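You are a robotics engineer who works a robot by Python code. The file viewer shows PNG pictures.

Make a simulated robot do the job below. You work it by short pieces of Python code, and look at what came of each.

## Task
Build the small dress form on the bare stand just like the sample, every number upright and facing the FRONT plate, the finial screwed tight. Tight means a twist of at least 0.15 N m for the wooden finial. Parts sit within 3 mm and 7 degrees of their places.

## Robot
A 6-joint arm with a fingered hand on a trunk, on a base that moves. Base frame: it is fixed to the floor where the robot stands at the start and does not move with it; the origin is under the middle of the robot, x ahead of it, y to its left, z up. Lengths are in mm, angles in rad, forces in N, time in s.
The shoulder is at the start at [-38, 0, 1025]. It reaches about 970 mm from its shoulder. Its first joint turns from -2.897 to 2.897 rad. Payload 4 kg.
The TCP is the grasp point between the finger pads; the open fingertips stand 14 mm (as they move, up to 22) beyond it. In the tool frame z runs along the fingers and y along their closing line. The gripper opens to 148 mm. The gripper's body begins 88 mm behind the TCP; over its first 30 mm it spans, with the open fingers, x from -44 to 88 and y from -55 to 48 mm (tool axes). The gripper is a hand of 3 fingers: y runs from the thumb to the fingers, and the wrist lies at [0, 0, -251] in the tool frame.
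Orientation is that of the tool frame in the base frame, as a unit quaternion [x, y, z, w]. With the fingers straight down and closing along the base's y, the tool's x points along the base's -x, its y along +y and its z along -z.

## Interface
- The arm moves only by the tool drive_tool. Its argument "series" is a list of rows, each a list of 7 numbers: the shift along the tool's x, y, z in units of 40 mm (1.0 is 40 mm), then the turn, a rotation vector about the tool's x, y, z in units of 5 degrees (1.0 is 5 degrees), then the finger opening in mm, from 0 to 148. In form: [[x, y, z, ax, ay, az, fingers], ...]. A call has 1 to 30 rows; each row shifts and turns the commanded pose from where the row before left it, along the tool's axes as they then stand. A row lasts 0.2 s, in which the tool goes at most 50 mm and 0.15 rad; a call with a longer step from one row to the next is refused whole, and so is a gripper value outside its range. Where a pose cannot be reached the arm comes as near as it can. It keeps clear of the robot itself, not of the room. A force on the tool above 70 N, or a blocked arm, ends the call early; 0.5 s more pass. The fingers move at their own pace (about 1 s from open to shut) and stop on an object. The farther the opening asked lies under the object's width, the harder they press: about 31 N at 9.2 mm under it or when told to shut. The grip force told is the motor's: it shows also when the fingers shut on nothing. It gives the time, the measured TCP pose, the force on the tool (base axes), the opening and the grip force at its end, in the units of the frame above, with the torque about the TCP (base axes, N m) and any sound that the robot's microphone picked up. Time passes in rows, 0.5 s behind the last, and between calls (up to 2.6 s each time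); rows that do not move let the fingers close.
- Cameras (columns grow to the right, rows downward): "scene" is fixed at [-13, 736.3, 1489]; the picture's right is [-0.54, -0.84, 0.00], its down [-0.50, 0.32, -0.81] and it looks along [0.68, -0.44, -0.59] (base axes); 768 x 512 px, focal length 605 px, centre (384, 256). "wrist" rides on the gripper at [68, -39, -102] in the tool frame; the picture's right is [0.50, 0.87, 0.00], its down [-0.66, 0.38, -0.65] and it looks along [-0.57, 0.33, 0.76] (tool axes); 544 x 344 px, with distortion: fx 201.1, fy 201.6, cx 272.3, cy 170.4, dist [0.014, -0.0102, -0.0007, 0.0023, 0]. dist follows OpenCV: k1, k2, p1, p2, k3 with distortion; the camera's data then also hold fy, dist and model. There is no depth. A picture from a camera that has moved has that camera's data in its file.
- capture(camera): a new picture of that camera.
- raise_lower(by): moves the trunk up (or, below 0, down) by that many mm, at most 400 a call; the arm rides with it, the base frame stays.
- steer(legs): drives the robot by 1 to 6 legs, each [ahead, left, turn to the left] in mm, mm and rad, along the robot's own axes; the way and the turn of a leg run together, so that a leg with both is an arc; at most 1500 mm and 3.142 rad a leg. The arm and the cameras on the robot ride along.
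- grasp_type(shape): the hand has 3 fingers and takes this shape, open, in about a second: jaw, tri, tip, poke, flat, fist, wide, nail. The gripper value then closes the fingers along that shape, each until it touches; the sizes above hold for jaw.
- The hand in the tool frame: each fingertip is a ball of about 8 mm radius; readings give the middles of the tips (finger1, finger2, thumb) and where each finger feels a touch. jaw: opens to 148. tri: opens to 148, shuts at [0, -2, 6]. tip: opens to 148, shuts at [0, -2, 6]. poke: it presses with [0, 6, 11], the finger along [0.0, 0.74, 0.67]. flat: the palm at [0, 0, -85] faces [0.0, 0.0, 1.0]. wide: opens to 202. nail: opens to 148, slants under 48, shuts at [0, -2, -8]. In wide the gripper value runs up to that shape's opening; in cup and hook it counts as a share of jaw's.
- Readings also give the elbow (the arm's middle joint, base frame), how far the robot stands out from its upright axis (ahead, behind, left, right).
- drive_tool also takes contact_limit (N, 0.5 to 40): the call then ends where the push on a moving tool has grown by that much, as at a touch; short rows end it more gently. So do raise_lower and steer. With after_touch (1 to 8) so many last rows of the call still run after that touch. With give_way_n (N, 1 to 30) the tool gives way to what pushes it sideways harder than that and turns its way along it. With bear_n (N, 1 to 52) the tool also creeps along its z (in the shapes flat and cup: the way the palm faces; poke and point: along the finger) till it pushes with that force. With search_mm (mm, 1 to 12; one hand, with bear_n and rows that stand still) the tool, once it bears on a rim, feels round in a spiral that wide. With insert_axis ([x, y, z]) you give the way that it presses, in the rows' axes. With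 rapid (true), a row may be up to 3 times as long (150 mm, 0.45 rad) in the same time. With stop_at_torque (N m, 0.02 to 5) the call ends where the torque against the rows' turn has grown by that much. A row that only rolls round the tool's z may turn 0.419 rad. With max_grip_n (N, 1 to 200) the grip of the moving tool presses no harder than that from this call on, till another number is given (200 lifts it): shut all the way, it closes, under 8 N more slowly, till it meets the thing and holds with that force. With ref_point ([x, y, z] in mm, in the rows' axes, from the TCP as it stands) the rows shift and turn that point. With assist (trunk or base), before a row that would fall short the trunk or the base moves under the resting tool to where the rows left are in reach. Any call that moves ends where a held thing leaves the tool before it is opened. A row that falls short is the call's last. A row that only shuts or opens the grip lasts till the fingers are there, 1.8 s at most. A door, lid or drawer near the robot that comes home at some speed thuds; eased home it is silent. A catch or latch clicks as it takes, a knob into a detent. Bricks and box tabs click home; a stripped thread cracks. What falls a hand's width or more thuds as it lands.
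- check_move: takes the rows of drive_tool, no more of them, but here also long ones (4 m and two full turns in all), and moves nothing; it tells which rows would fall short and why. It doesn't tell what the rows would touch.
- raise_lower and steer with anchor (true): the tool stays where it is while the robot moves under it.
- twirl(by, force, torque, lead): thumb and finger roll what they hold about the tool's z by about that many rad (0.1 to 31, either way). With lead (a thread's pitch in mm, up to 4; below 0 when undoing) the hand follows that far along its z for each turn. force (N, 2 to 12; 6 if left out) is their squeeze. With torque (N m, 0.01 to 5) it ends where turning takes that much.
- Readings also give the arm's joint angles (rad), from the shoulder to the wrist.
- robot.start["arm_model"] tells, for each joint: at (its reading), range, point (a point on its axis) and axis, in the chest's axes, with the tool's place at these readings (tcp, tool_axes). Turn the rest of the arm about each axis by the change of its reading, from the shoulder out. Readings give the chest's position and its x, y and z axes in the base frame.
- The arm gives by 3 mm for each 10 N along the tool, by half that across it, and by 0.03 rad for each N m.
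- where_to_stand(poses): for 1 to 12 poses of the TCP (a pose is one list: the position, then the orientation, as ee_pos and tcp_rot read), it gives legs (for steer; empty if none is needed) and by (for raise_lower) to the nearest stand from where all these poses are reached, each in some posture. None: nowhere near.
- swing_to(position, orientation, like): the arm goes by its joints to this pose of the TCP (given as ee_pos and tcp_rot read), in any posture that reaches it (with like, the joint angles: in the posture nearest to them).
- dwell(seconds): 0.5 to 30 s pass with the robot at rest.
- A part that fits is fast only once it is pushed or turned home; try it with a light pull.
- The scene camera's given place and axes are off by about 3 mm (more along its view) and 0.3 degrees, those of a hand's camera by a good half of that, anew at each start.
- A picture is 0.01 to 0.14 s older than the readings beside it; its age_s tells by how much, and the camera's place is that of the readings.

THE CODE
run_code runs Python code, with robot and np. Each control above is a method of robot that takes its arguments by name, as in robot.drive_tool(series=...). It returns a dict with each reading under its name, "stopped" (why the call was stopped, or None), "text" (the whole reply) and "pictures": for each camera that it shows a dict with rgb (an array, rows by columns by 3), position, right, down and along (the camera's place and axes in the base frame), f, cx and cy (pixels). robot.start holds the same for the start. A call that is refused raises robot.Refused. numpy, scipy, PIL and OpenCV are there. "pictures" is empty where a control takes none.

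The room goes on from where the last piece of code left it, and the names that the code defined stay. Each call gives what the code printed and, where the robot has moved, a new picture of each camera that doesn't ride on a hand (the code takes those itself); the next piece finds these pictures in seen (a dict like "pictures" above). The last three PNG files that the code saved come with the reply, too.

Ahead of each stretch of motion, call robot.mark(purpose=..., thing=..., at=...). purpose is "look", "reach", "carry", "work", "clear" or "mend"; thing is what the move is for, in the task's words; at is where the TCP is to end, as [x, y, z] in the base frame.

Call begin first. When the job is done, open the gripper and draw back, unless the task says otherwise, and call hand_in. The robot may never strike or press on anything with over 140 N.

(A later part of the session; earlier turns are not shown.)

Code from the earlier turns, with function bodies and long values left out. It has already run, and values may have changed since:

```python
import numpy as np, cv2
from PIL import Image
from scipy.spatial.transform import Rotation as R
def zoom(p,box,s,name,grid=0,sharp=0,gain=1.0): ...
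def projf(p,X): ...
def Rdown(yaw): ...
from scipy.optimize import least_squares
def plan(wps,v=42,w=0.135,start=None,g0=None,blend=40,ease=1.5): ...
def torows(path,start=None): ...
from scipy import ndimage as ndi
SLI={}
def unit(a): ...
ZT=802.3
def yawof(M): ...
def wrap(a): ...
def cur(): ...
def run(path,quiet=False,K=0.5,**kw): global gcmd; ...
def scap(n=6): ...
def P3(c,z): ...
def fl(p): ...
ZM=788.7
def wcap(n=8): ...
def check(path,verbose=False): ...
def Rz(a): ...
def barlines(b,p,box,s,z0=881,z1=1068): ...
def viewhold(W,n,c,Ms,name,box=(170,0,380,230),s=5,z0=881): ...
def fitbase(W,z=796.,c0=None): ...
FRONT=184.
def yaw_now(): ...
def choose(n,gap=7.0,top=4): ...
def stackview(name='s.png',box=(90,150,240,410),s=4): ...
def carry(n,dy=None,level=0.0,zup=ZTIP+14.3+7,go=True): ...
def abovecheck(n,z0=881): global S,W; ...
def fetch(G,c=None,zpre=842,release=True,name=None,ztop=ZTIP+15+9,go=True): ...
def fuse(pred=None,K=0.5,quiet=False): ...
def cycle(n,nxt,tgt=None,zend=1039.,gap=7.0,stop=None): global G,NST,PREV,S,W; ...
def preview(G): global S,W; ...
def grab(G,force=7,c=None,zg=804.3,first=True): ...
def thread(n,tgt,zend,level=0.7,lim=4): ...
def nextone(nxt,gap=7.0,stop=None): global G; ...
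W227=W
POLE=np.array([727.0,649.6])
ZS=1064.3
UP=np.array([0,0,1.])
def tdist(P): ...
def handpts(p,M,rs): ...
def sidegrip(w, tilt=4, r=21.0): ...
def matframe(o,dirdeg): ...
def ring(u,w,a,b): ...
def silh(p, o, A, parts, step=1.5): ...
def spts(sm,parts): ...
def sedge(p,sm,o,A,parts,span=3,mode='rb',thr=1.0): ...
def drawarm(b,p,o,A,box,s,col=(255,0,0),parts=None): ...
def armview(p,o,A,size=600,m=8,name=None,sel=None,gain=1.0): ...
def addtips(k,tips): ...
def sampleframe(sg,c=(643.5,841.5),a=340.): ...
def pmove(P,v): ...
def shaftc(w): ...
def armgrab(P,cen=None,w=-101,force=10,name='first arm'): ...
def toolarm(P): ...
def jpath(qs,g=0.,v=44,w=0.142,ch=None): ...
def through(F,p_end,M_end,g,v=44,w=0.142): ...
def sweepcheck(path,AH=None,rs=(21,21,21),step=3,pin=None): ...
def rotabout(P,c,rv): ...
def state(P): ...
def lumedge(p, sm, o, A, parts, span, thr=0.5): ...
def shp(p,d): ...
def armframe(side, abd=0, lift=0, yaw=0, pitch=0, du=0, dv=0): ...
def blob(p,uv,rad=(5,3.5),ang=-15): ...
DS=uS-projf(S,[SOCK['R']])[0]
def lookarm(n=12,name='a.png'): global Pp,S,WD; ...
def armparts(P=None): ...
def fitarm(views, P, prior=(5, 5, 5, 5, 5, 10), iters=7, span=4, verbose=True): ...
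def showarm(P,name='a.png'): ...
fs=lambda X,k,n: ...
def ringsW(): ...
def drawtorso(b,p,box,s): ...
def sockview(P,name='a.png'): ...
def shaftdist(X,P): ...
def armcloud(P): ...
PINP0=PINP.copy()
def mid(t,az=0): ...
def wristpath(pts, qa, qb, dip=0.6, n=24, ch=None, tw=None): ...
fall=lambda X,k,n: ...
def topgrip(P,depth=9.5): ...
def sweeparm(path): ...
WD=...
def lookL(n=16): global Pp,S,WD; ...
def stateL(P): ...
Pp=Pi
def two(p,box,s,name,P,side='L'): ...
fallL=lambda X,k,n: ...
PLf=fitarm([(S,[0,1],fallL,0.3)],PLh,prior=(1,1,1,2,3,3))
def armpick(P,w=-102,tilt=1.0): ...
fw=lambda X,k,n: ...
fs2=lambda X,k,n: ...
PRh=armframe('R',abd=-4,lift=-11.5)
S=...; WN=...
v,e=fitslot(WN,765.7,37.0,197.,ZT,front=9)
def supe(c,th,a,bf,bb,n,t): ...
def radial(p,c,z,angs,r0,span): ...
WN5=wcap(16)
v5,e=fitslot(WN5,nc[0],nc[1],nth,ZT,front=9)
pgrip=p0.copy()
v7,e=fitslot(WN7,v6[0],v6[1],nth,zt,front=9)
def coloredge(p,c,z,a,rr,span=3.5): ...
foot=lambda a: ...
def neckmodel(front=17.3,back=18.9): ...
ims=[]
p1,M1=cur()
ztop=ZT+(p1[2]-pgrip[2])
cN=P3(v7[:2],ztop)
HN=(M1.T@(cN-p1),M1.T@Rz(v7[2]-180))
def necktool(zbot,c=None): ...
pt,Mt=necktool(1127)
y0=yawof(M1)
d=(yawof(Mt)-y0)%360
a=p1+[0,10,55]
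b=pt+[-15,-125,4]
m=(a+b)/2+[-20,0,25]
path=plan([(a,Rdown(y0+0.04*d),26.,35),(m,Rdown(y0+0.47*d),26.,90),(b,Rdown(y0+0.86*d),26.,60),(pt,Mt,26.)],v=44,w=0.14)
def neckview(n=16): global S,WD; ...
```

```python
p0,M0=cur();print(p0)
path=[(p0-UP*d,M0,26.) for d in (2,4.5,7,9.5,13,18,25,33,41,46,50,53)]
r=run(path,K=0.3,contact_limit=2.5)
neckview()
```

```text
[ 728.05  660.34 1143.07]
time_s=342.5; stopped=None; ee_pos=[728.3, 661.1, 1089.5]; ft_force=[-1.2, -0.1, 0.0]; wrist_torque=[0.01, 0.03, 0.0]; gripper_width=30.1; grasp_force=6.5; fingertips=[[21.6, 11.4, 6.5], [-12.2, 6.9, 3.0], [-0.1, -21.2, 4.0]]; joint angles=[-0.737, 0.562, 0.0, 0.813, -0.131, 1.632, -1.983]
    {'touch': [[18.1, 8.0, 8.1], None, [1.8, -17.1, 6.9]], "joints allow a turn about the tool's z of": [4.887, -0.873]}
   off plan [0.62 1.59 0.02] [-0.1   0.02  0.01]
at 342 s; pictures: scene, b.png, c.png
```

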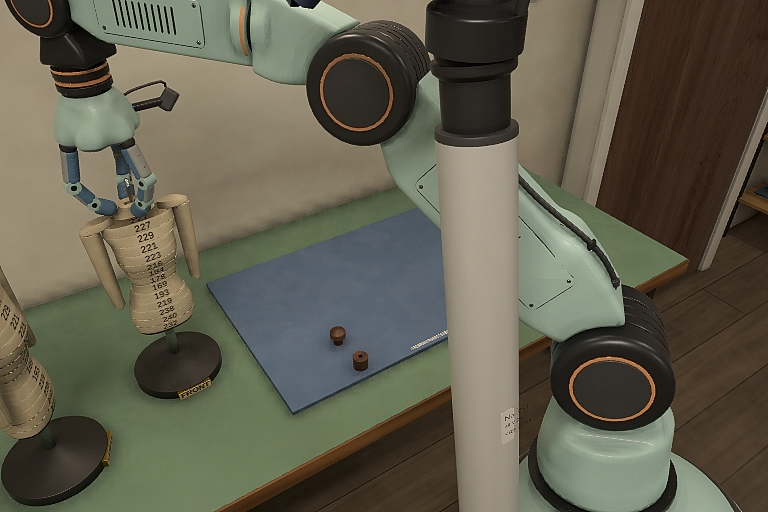

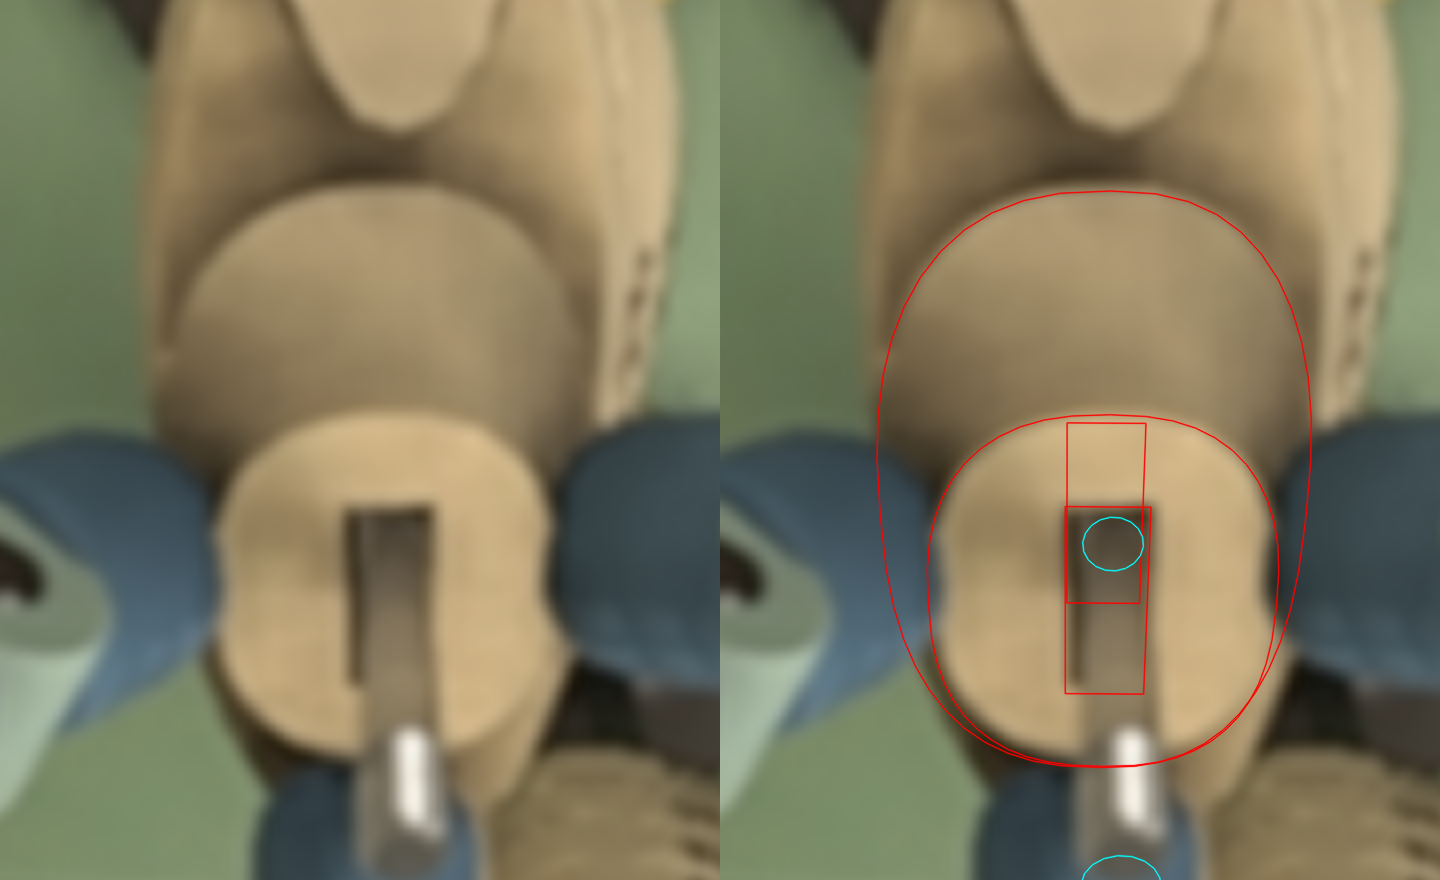

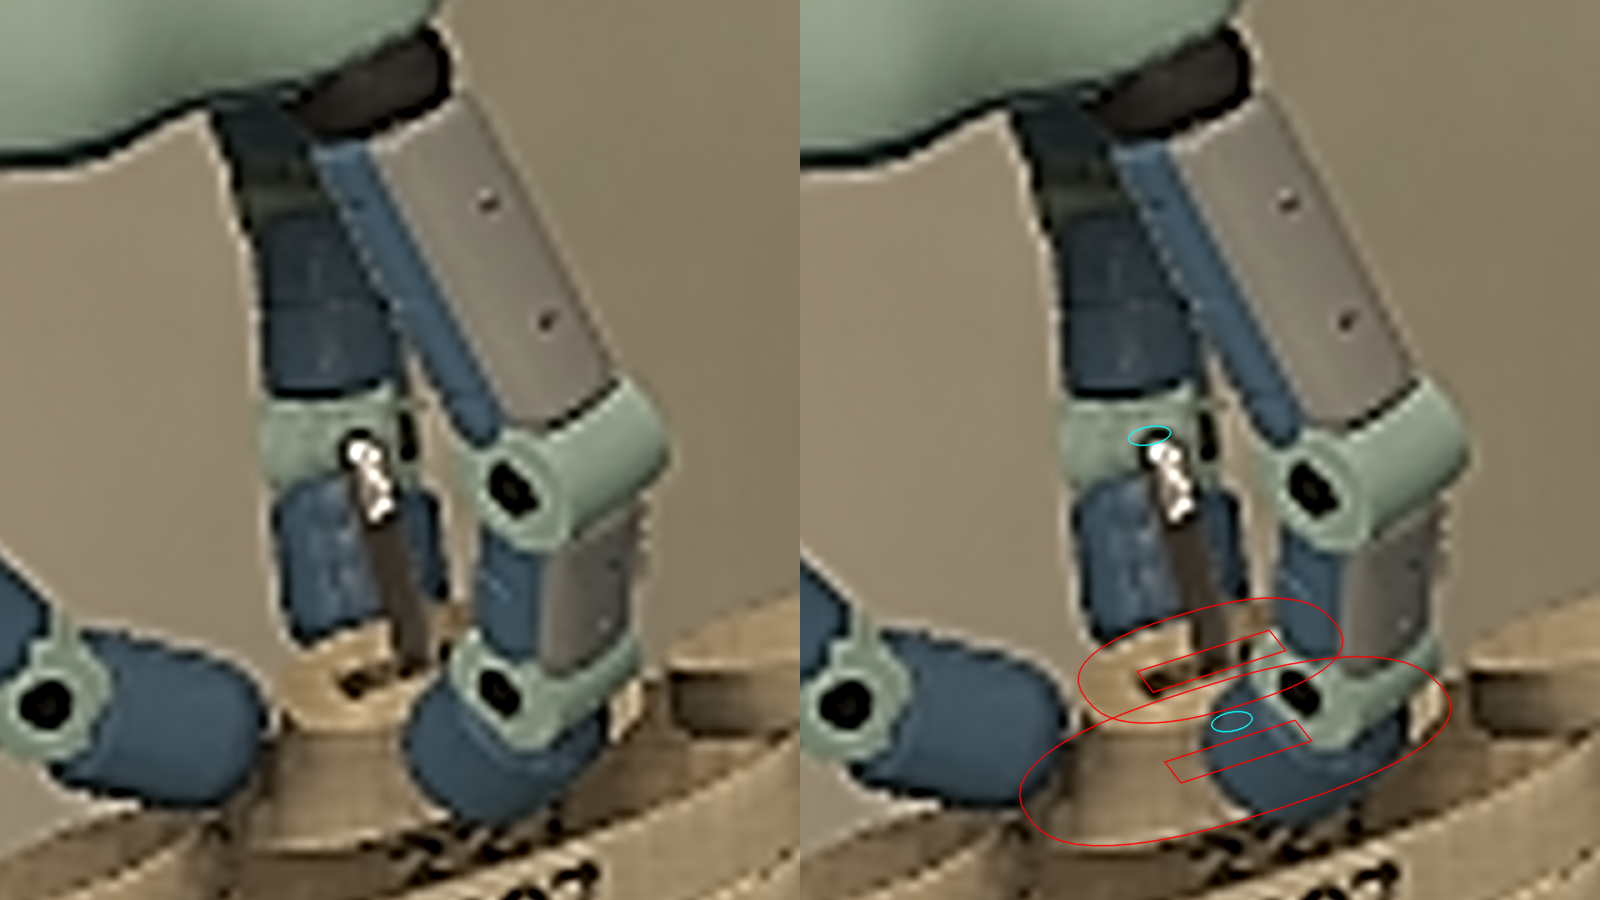

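```python
p0,M0=cur();y0=yawof(M0)
WOOD=np.array([563.6,409.]);Mw=Rdown(35.6);prew=P3(WOOD,848)
PINP=np.vstack([PINP0,armcloud(PLf),armcloud(PRh)])
wps=[(p0+[0,-4,52],M0,44,14),(np.array([670,590,1135.]),Rdown(y0-8),44,60),(P3(WOOD+[6,10],900),Mw,42,40),(prew,Mw,42)]
pb=p0+[0,0,6]
path=plan(wps,start=(pb,M0),g0=44,ease=1.2);ok=check(path);sweepcheck(path,rs=(30,30,30),step=1) if 0 else sweepcheck(path[:8],rs=(30,30,30),step=1)
if ok:
    robot.mark(purpose='clear',thing='neck base',at=fl(p0+[0,-4,52]))
    r=run([(p0+[0,0,0.8],M0,44.),(p0+[0,0,0.8],M0,44.),(pb,M0,44.)],K=0.3);print(r.get('sound'))
    WNs=wcap(8);zoom(WNs,(202,50,342,210),5,'b.png',sharp=0.5)
    robot.mark(purpose='reach',thing='wooden neck',at=fl(prew))
    r=run(plan(wps,ease=1.2),K=0.7)
    WW=wcap(16);S=shp(scap(20),DS)
    zoom(WW,(100,30,444,250),4,'a.png',sharp=0.5);zoom(S,(70,170,210,260),10,'c.png',sharp=0.5)
```

```text
rows 13 ik err 0.0 q end [-0.38  0.09  0.    2.34 -0.14  0.54 -1.71] max dq 0.3
[ 728.  659. 1115.] fingers: low 1109 form 13 | camera 95 | body 77 [-0.74  0.58  0.7  -0.13  1.72 -2.  ]
[ 715.  642. 1141.] fingers: low 1134 form 20 | camera 125 | body 102 [-0.73  0.51  0.76 -0.13  1.74 -1.97]
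[ 689.  611. 1136.] fingers: low 1130 form 29 | camera 146 | body 106 [-0.72  0.34  1.05 -0.13  1.61 -1.9 ]
[ 667.  582. 1118.] fingers: low 1112 form 46 | camera 155 | body 107 [-0.7   0.22  1.29 -0.12  1.49 -1.85]
[ 651.  557. 1089.] fingers: low 1083 form 56 | camera 154 | body 106 [-0.67  0.14  1.48 -0.12  1.38 -1.81]
[ 637.  534. 1058.] fingers: low 1052 form 64 | camera 158 | body 103 [-0.64  0.08  1.64 -0.12  1.26 -1.78]
[ 624.  511. 1027.] fingers: low 1021 form 75 | camera 170 | body 99 [-0.6   0.04  1.79 -0.12  1.16 -1.76]
[610. 488. 995.] fingers: low 989 form 93 | camera 190 | body 106 [-0.56  0.01  1.92 -0.12  1.05 -1.74]
time_s=344.1; stopped=None; ee_pos=[726.8, 661.3, 1096.5]; ft_force=[0.2, 0.6, -0.1]; wrist_torque=[0.02, -0.01, -0.02]; gripper_width=44.6; grasp_force=0.0; fingertips=[[26.5, 16.0, 5.4], [-26.0, 14.8, 5.6], [0.4, -28.8, 5.8]]; joint angles=[-0.738, 0.565, 0.0, 0.791, -0.131, 1.651, -1.984]
    {"joints allow a turn about the tool's z of": [4.887, -0.873]}
   off plan [-0.48  1.11  0.4 ] [-0.01  0.01  0.03]
None
time_s=347.1; stopped=None; ee_pos=[562.2, 409.9, 845.7]; ft_force=[0.6, -0.4, 0.3]; wrist_torque=[0.01, 0.02, 0.02]; gripper_width=44.5; grasp_force=0.2; fingertips=[[24.8, 15.2, 5.7], [-23.6, 15.4, 6.2], [0.2, -29.7, 6.6]]; joint angles=[-0.387, 0.093, 0.0, 2.342, -0.133, 0.532, -1.702]
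    {"joints allow a turn about the tool's z of": [4.712, -1.222]}
   off plan [-1.    1.12 -1.96] [ 0.31  0.04 -0.16]
at 347 s; pictures: scene, b.png, a.png, c.png
```

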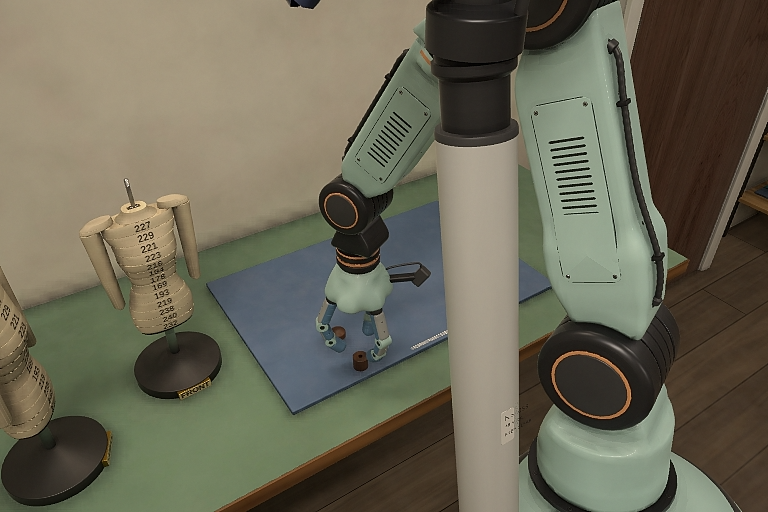

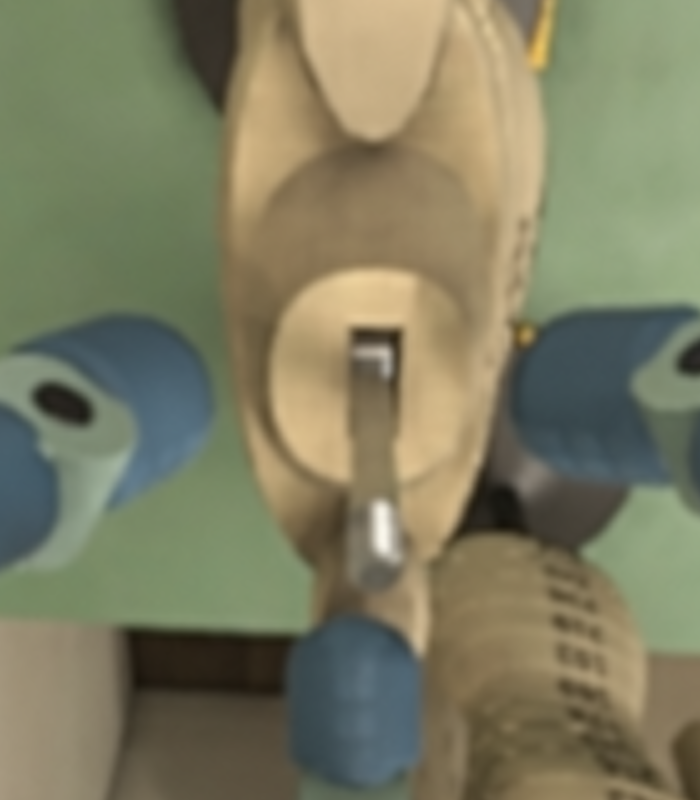

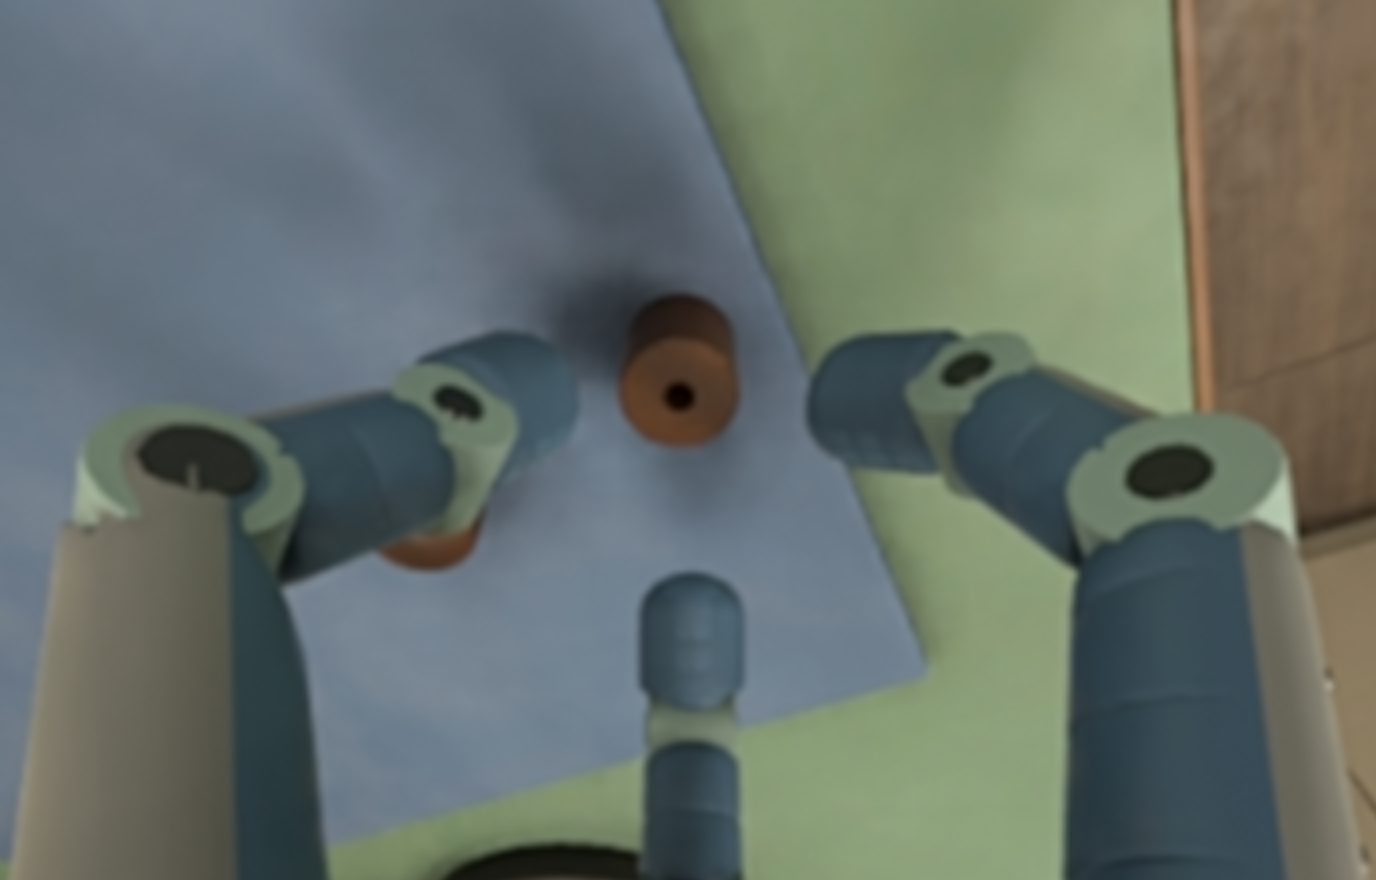

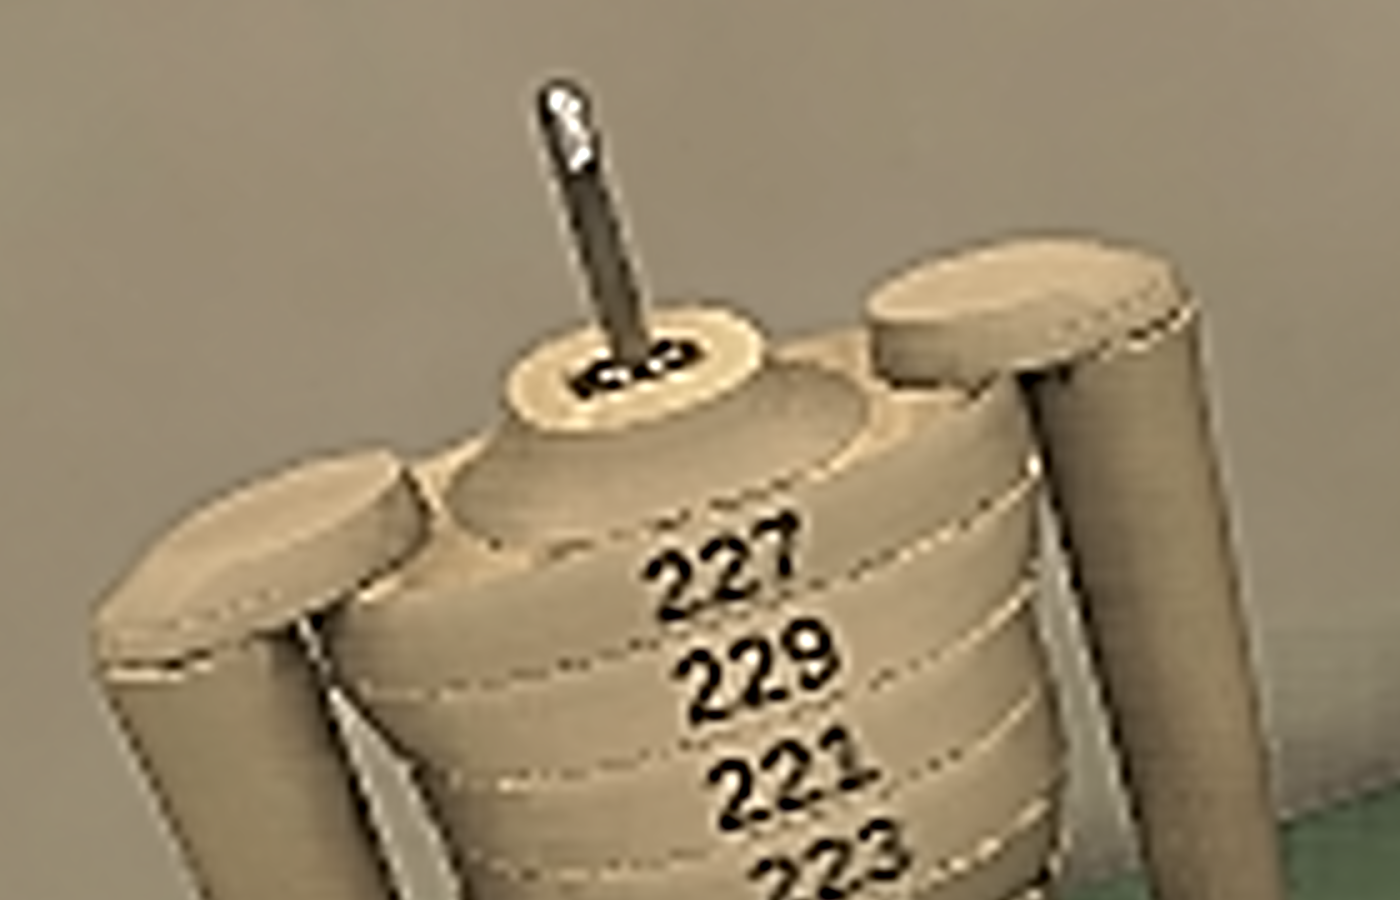

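```python
def circ3(r,z,n=36): return np.array([[r*np.cos(t),r*np.sin(t),z] for t in np.linspace(0,2*np.pi,n,endpoint=False)])
def holecentre(p,X,rad=3.0):
    u=projf(p,np.array([X]))[0];sc=p['f']/np.linalg.norm(X-p['position']);n=int(rad*sc*1.9)+2;G=p['rgb'].astype(float).sum(2)
    for it in range(3):
        U,V=np.meshgrid(np.arange(int(round(u[0]))-n,int(round(u[0]))+n+1),np.arange(int(round(u[1]))-n,int(round(u[1]))+n+1));I=G[V,U];d=np.hypot(U-u[0],V-u[1]);m=d<n
        bg=np.median(I[(d>n-1.5)&m]);w=np.clip(bg-I-0.25*(bg-I[m].min()),0,None)*m;u=np.array([(w*U).sum(),(w*V).sum()])/w.sum()
    return u
def fitround(views,parts,P,prior=(3,3,3,3,3),iters=6,span=3,hole=None,grow=True,verbose=True):
    # views: (picture, filter, shift sigma); pose of a turned part, and a swell of its outline
    v=np.zeros(6+2*len(views))
    def mv(v): return P[0]+v[:3],R.from_rotvec(np.radians([v[3],v[4],0])).as_matrix()@P[1]
    for it in range(iters):
        o,A=mv(v);D=[]
        for n,(p,flt,sg) in enumerate(views):
            q=shp(p,v[6+2*n:8+2*n]);sm=silh(q,o,A,parts,1.0);E,N,ok=lumedge(q,sm,o,A,parts,span if it<3 else 1.5)
            if flt: ok&=flt(spts(sm,parts),np.array([s[5] for s in sm]))
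            D.append((spts([x for x,k in zip(sm,ok) if k],parts),E[ok],N[ok]))
        hu=holecentre(views[0][0],o+A@hole) if hole is not None else None
        def f(v):
            o,A=mv(v);r=[v[:5]/np.array(prior),[v[5]/(0.5 if grow else 0.01)]]
            for n,(vw,(X,E,N)) in enumerate(zip(views,D)):
                d=v[6+2*n:8+2*n];e=((projf(vw[0],o+X@A.T)+d-E)*N).sum(1)+v[5]*vw[0]['f']/np.linalg.norm(o-vw[0]['position']);r+=[np.sign(e)*np.sqrt(np.log1p((e/0.6)**2))*0.6,d/vw[2]]
            if hu is not None: r.append((projf(views[0][0],np.array([o+A@hole]))[0]+v[6:8]-hu)*3)
            return np.concatenate(r)
        v=least_squares(f,v).x
    if verbose: print(' fit',v.round(2),[len(d[0]) for d in D])
    return mv(v)
def roundview(p,P,parts,extra=[],size=700,m=14):
    u=projf(p,P[0]+np.vstack(parts)@P[1].T);c=((u.min(0)+u.max(0))/2).astype(int);h=int(np.ptp(u,axis=0).max()/2+m);box=np.r_[c-h,c+h];s=size/(2*h)
    b=zoom(p,box,s,None,sharp=0.5);b2=b.copy();drawarm(b2,p,*P,box,s,parts=parts)
    for X,col in extra: cv2.polylines(b2,[np.round(((projf(p,X)-box[:2]+0.5)*s-0.5)*8).astype(np.int32)],True,col,1,cv2.LINE_AA,3)
    return np.hstack([cv2.resize(b,(size,size)),cv2.resize(b2,(size,size))])
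WP=[np.vstack([circ3(11.2,0),circ3(11.2,22)])];WH=np.array([0,0,22.])
Pw_=fitround([(WW,None,0.01)],WP,(P3(WOOD,ZM),np.eye(3)),prior=(5,5,0.3,0.1,0.1),hole=WH);print(Pw_[0])
Image.fromarray(roundview(WW,Pw_,WP,[(Pw_[0]+circ3(2.8,22),(0,255,255)),(Pw_[0]+circ3(11.2,22),(0,255,255))])).save('a.png')
```

```text
fit [ 1.04 -1.08 -0.    0.01 -0.    0.2   0.    0.  ] [109]
[564.64 407.92 788.7 ]
at 347 s; pictures: a.png
```

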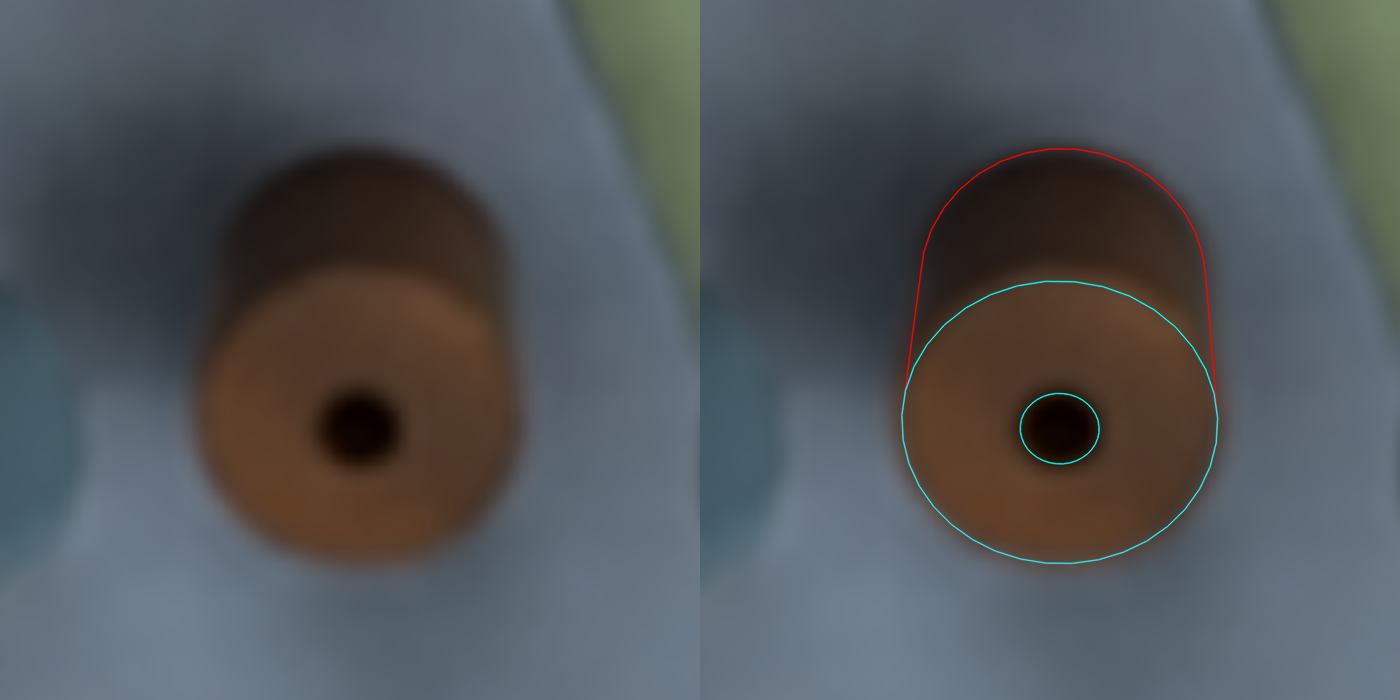

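```python
WP=[np.vstack([circ3(11.6,0),circ3(11.6,22)])]
pw_=P3(Pw_[0][:2],806.8)
robot.mark(purpose='reach',thing='wooden neck',at=fl(pw_))
r=run(plan([(pw_+[0,0,22],Mw,40,5),(pw_,Mw,38)],v=12,w=0.06,ease=0.5),contact_limit=2.5,K=0.3)
WW2=wcap(8);Pw2_=fitround([(WW2,None,0.01)],WP,Pw_,prior=(5,5,0.5,0.1,0.1),hole=WH);print(Pw2_[0],cur()[0])
p0,M0=cur();r=run([(p0,M0,0.)],max_grip_n=12,K=0.2)
WW3=wcap(12);Pw3_=fitround([(WW3,None,0.01)],WP,Pw2_,prior=(5,5,0.5,1,1),hole=WH);print(Pw3_[0],Pw3_[1][:,2])
Image.fromarray(roundview(WW3,Pw3_,WP,[(Pw3_[0]+circ3(3,22)@Pw3_[1].T,(0,255,255)),(Pw3_[0]+circ3(11.6,22)@Pw3_[1].T,(0,255,255))])).save('a.png')
```

```text
time_s=349.2; stopped=None; ee_pos=[565.6, 407.5, 806.8]; ft_force=[0.6, -0.4, -1.3]; wrist_torque=[0.02, 0.01, 0.03]; gripper_width=38.4; grasp_force=0.1; fingertips=[[24.8, 13.0, 4.9], [-23.1, 14.3, 5.2], [0.4, -27.9, 6.4]]; joint angles=[-0.37, 0.201, 0.0, 2.349, -0.164, 0.424, -1.688]
    {"joints allow a turn about the tool's z of": [4.712, -1.222]}
   off plan [1.1  0.2  0.75] [0.09 0.22 0.15]
 fit [-1.97  0.74 -0.09  0.01 -0.   -0.11  0.    0.  ] [138]
[562.66 408.65 788.61] [564.97 407.98 807.03]
time_s=350.6; stopped=None; ee_pos=[565.6, 407.4, 806.8]; ft_force=[0.1, 0.1, -0.9]; wrist_torque=[0.01, -0.02, 0.04]; gripper_width=19.7; grasp_force=11.8; fingertips=[[14.7, 6.5, 5.0], [-13.6, 9.0, 6.5], [0.3, -16.7, 5.2]]; joint angles=[-0.37, 0.201, 0.0, 2.349, -0.164, 0.422, -1.688]
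    {'mean force': [0.14, 0.14, 0.24], 'touch': [[10.2, 5.6, 5.5], [-8.9, 6.0, 5.9], [-1.5, -11.8, 4.9]], "joints allow a turn about the tool's z of": [4.712, -1.222]}
   off plan [0.78 0.09 0.48] [0.07 0.15 0.11]
 fit [ 2.24 -0.97 -0.01 -0.05 -0.21 -0.02 -0.   -0.  ] [56]
[564.91 407.68 788.6 ] [-0.  0.  1.]
at 351 s; pictures: scene, a.png
```

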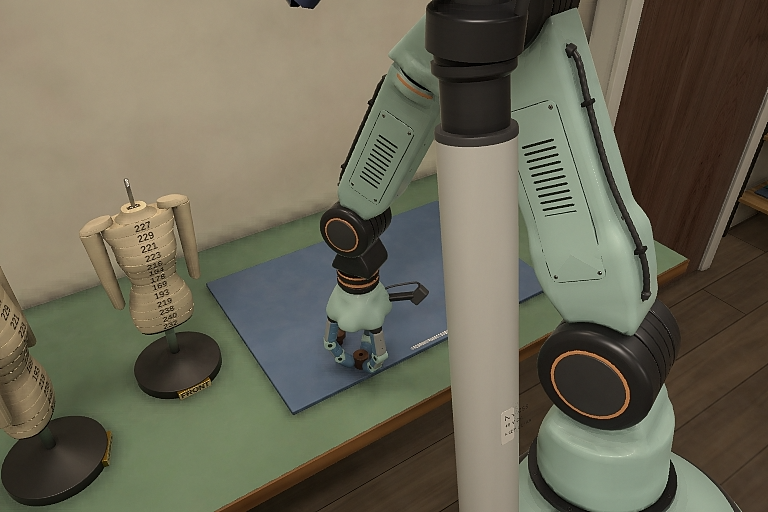

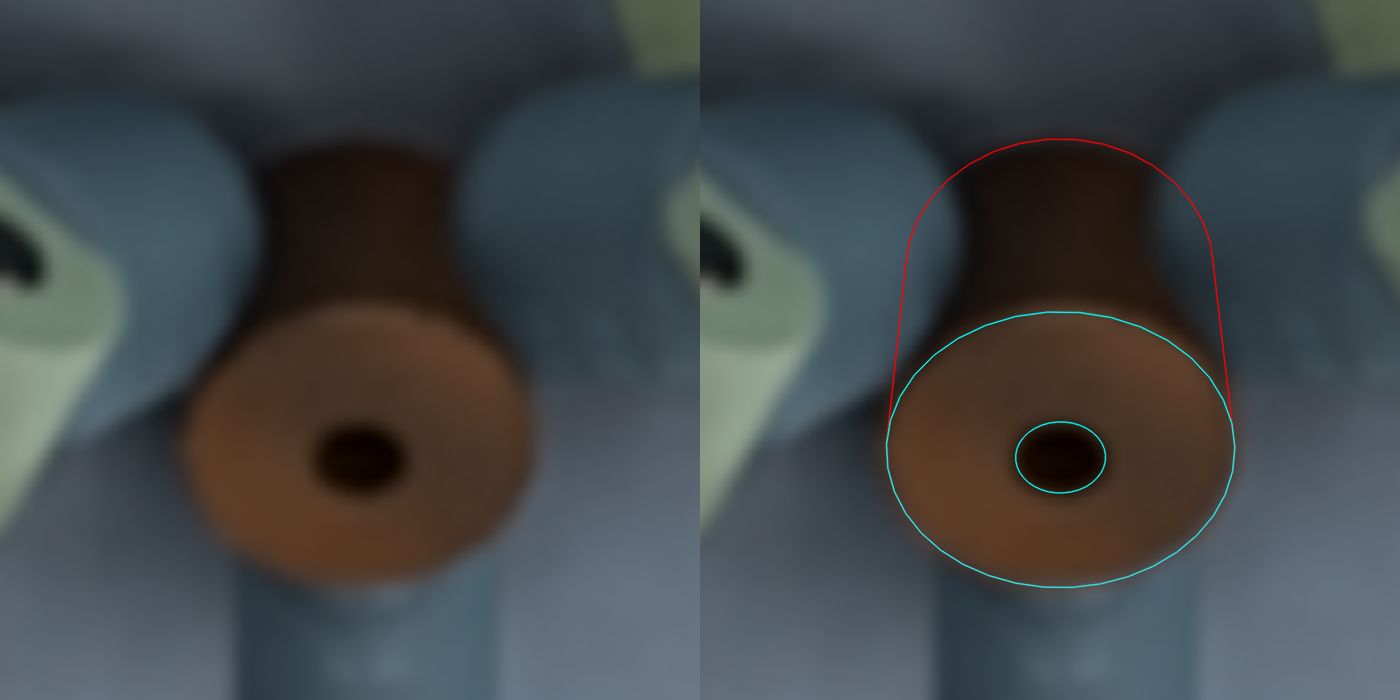

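```python
p0,M0=cur();HR=(M0.T@(Pw3_[0]-p0),M0.T@np.eye(3));print(HR[0])
def overpin(zbot,yaw,c=None):
    M=Rdown(yaw);return P3(POLE if c is None else c,zbot)-M@HR[0],M
def carryround(pt,Mt,g=0.):
    p0,M0=cur();y0=yawof(M0);d=wrap(yawof(Mt)-y0);u=pt[:2]-p0[:2];L=np.linalg.norm(u);u/=L
    a=p0+[0,0,55];b=P3(pt[:2]-u*min(115,L*0.5),pt[2]+6);m=a*0.55+b*0.45+[0,0,30]
    path=plan([(a,Rdown(y0+0.03*d),g,30),(m,Rdown(y0+0.4*d),g,70),(b,Rdown(y0+0.85*d),g,55),(pt,Mt,g)],v=44,w=0.14,ease=2)
    print(' lowest near pole %.0f'%min(p[0][2] for p in path if np.linalg.norm(p[0][:2]-POLE)<75));return path
pt,Mt=overpin(1126,75);path=carryround(pt,Mt)
PINM=[np.vstack([circ3(2.5,0,16),circ3(2.5,40,16),circ3(1.9,41,16)])];PINP_=(P3(POLE,1078),np.eye(3))
def pinlook(parts,n=20):
    global WD,S,Pp
    WD=wcap(n);S=shp(scap(n),DS);p1,M1=cur();Pp=(p1+M1@HR[0],M1@HR[1])
    ex=[(P3(POLE,0)+circ3(2.5,z),(0,255,255)) for z in (1085,1100,1119)]
    out=[]
    for p,m in ((WD,42),(S,26)):
        u=projf(p,np.vstack([Pp[0]+np.vstack(parts)@Pp[1].T,P3(POLE,1085)]));c=((u.min(0)+u.max(0))/2).astype(int);h=int(np.ptp(u,axis=0).max()/2+8);box=np.r_[c-h,c+h];s=700/(2*h)
        b=zoom(p,box,s,None,sharp=0.5);b2=b.copy();drawarm(b2,p,*Pp,box,s,parts=parts)
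        for X,col in ex: cv2.polylines(b2,[np.round(((projf(p,X)-box[:2]+0.5)*s-0.5)*8).astype(np.int32)],True,col,1,cv2.LINE_AA,3)
        out.append(np.hstack([cv2.resize(b,(700,700)),cv2.resize(b2,(700,700))]))
    Image.fromarray(out[0]).save('b.png');Image.fromarray(out[1]).save('c.png')
if check(path):
    robot.mark(purpose='carry',thing='wooden neck',at=fl(P3(POLE,1096)))
    r=run(path,K=0.8);pinlook(WP)
```

```text
[ 0.34 -0.16 18.52]
 lowest near pole 1145
rows 14 ik err 0.0 q end [-0.73  0.59  0.    0.6  -0.13  1.81 -2.2 ] max dq 0.23
time_s=353.8; stopped=None; ee_pos=[725.5, 652.5, 1143.3]; ft_force=[-0.8, -0.2, 0.0]; wrist_torque=[-0.01, -0.01, 0.01]; gripper_width=19.8; grasp_force=11.4; fingertips=[[14.1, 7.6, 5.8], [-15.6, 8.5, 5.6], [0.3, -16.7, 5.2]]; joint angles=[-0.738, 0.585, 0.0, 0.613, -0.133, 1.803, -2.189]
    {'touch': [[9.0, 5.9, 5.6], [-9.1, 5.9, 6.5], [-2.2, -11.4, 5.6]], "joints allow a turn about the tool's z of": [5.061, -0.698]}
   off plan [-1.36  2.46 -1.82] [-0.15 -0.04  0.02]
at 354 s; pictures: scene, b.png, c.png
```

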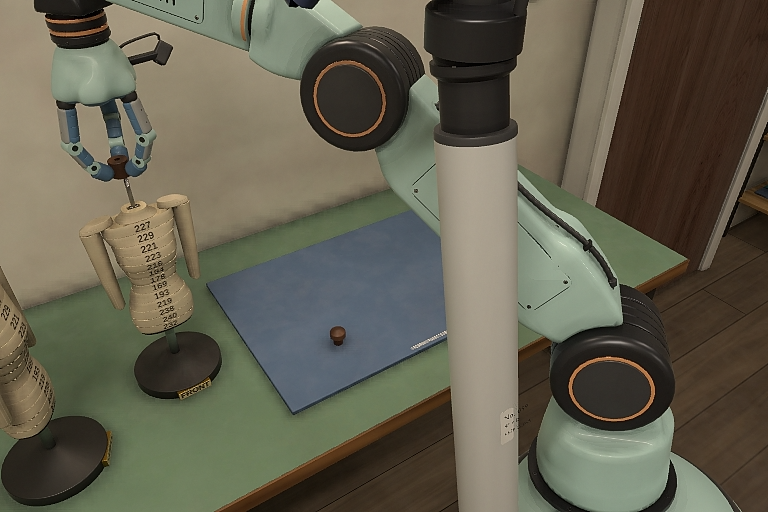

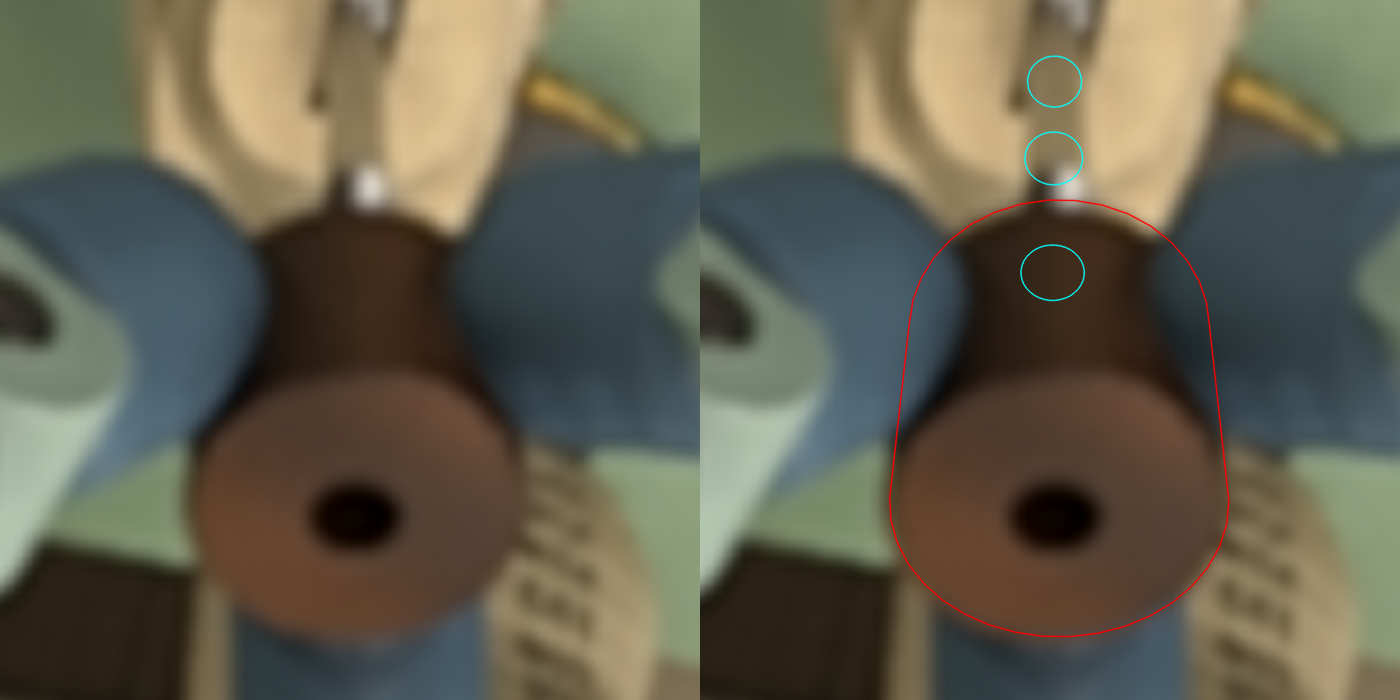

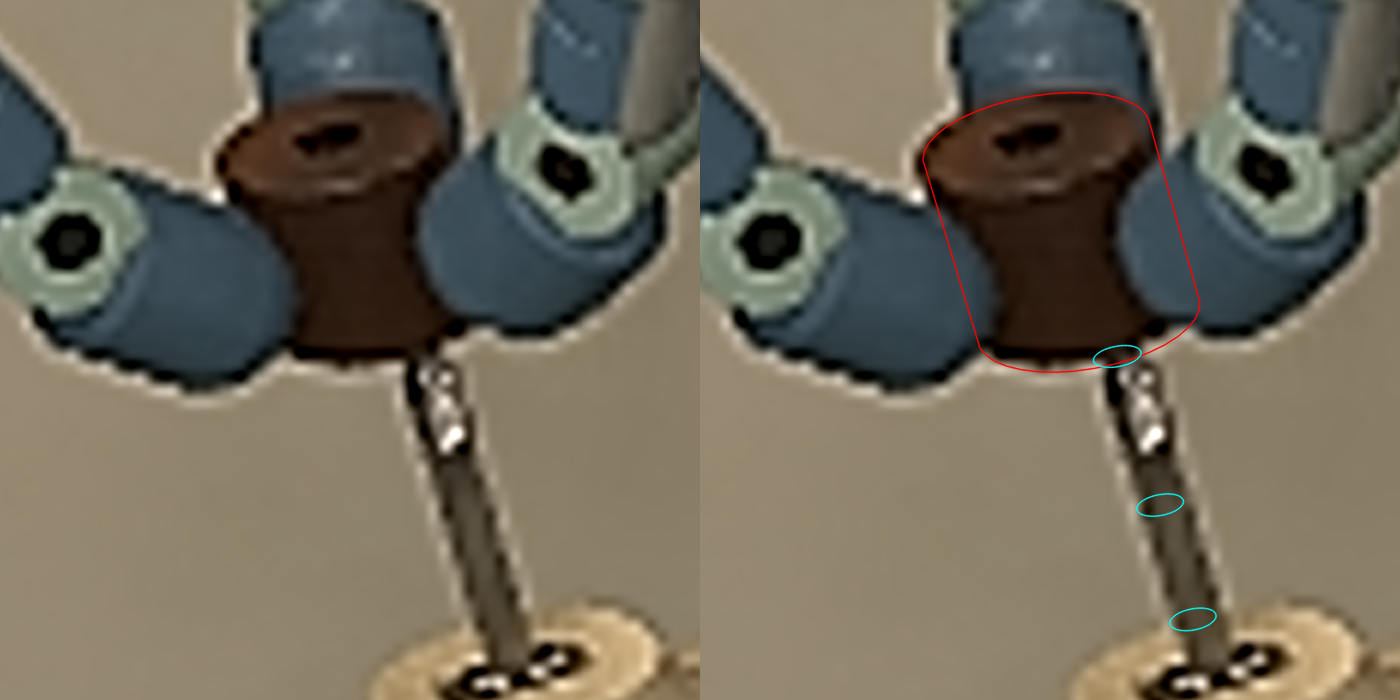

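```python
def pinshift(p,zs):
    # sideways shift of the pin in the picture against the model, by its two edges
    out=[]
    for z in zs:
        u=projf(p,np.array([P3(POLE,z),P3(POLE,z+1)]));t=u[1]-u[0];t/=np.linalg.norm(t);n=np.array([-t[1],t[0]])
        rr=np.abs((projf(p,P3(POLE,0)+circ3(2.5,z))-u[0])@n).max();s=np.arange(-rr-3,rr+3,0.05)
        uv=(u[0]+s[:,None]*n).astype(np.float32);I=cv2.remap(p['rgb'].astype(np.float32),uv[None,:,0],uv[None,:,1],cv2.INTER_CUBIC)[0].sum(1)
        g=ndi.gaussian_filter1d(I,7,order=1);L=(s<-rr+2)&(s>-rr-2);Rr=(s>rr-2)&(s<rr+2)
        a=s[L][g[L].argmin()];b=s[Rr][g[Rr].argmax()];out.append(((a+b)/2,b-a,2*rr))
    out=np.array(out);print('  pin',out[:,0].round(2),'width',out[:,1].mean().round(2),out[:,2].mean().round(2));return np.median(out[:,0])*n
def align(parts,hole,zw=(1084,1088,1092,1096),zs=(1088,1092,1096,1100,1104,1107),prior=(3,3,1,2,2)):
    global Wq,Sq,Pq
    dw=pinshift(WD,zw);ds=pinshift(S,zs);print('  shifts',dw,ds);Wq=shp(WD,dw);Sq=shp(S,ds);Sq['tips']=WD['tips'];Sq['tcp']=WD['tcp'];Sq['M']=WD['M']
    Pq=fitround([(Wq,None,0.01),(Sq,None,0.01)],parts,Pp,prior=prior,hole=hole,span=2)
    off=Pq[0][:2]-POLE;print('  bottom centre off the pin',off,'z',Pq[0][2].round(1),'tilt',np.degrees(Pq[1][:2,2]))
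    ex=[(P3(POLE,0)+circ3(2.5,z),(0,255,255)) for z in (1085,1100,1119)]
    Image.fromarray(np.vstack([roundview(p,Pq,parts,ex,size=600,m=m) for p,m in ((Wq,16),(Sq,14))])).save('a.png');return off
off=align(WP,WH)
```

```text
  pin [ 0.72  0.92  0.86 -0.14] width 7.6 5.97
  pin [0.52 0.62 0.44 0.38 0.27 0.42] width 4.43 4.18
  shifts [-0.79 -0.01] [ 0.41 -0.12]
 fit [-0.1   0.15  0.41  0.19 -0.54  0.02 -0.    0.    0.   -0.  ] [63, 27]
  bottom centre off the pin [-1.18  2.07] z 1125.0 tilt [-0.68 -0.1 ]
at 354 s; pictures: a.png
```

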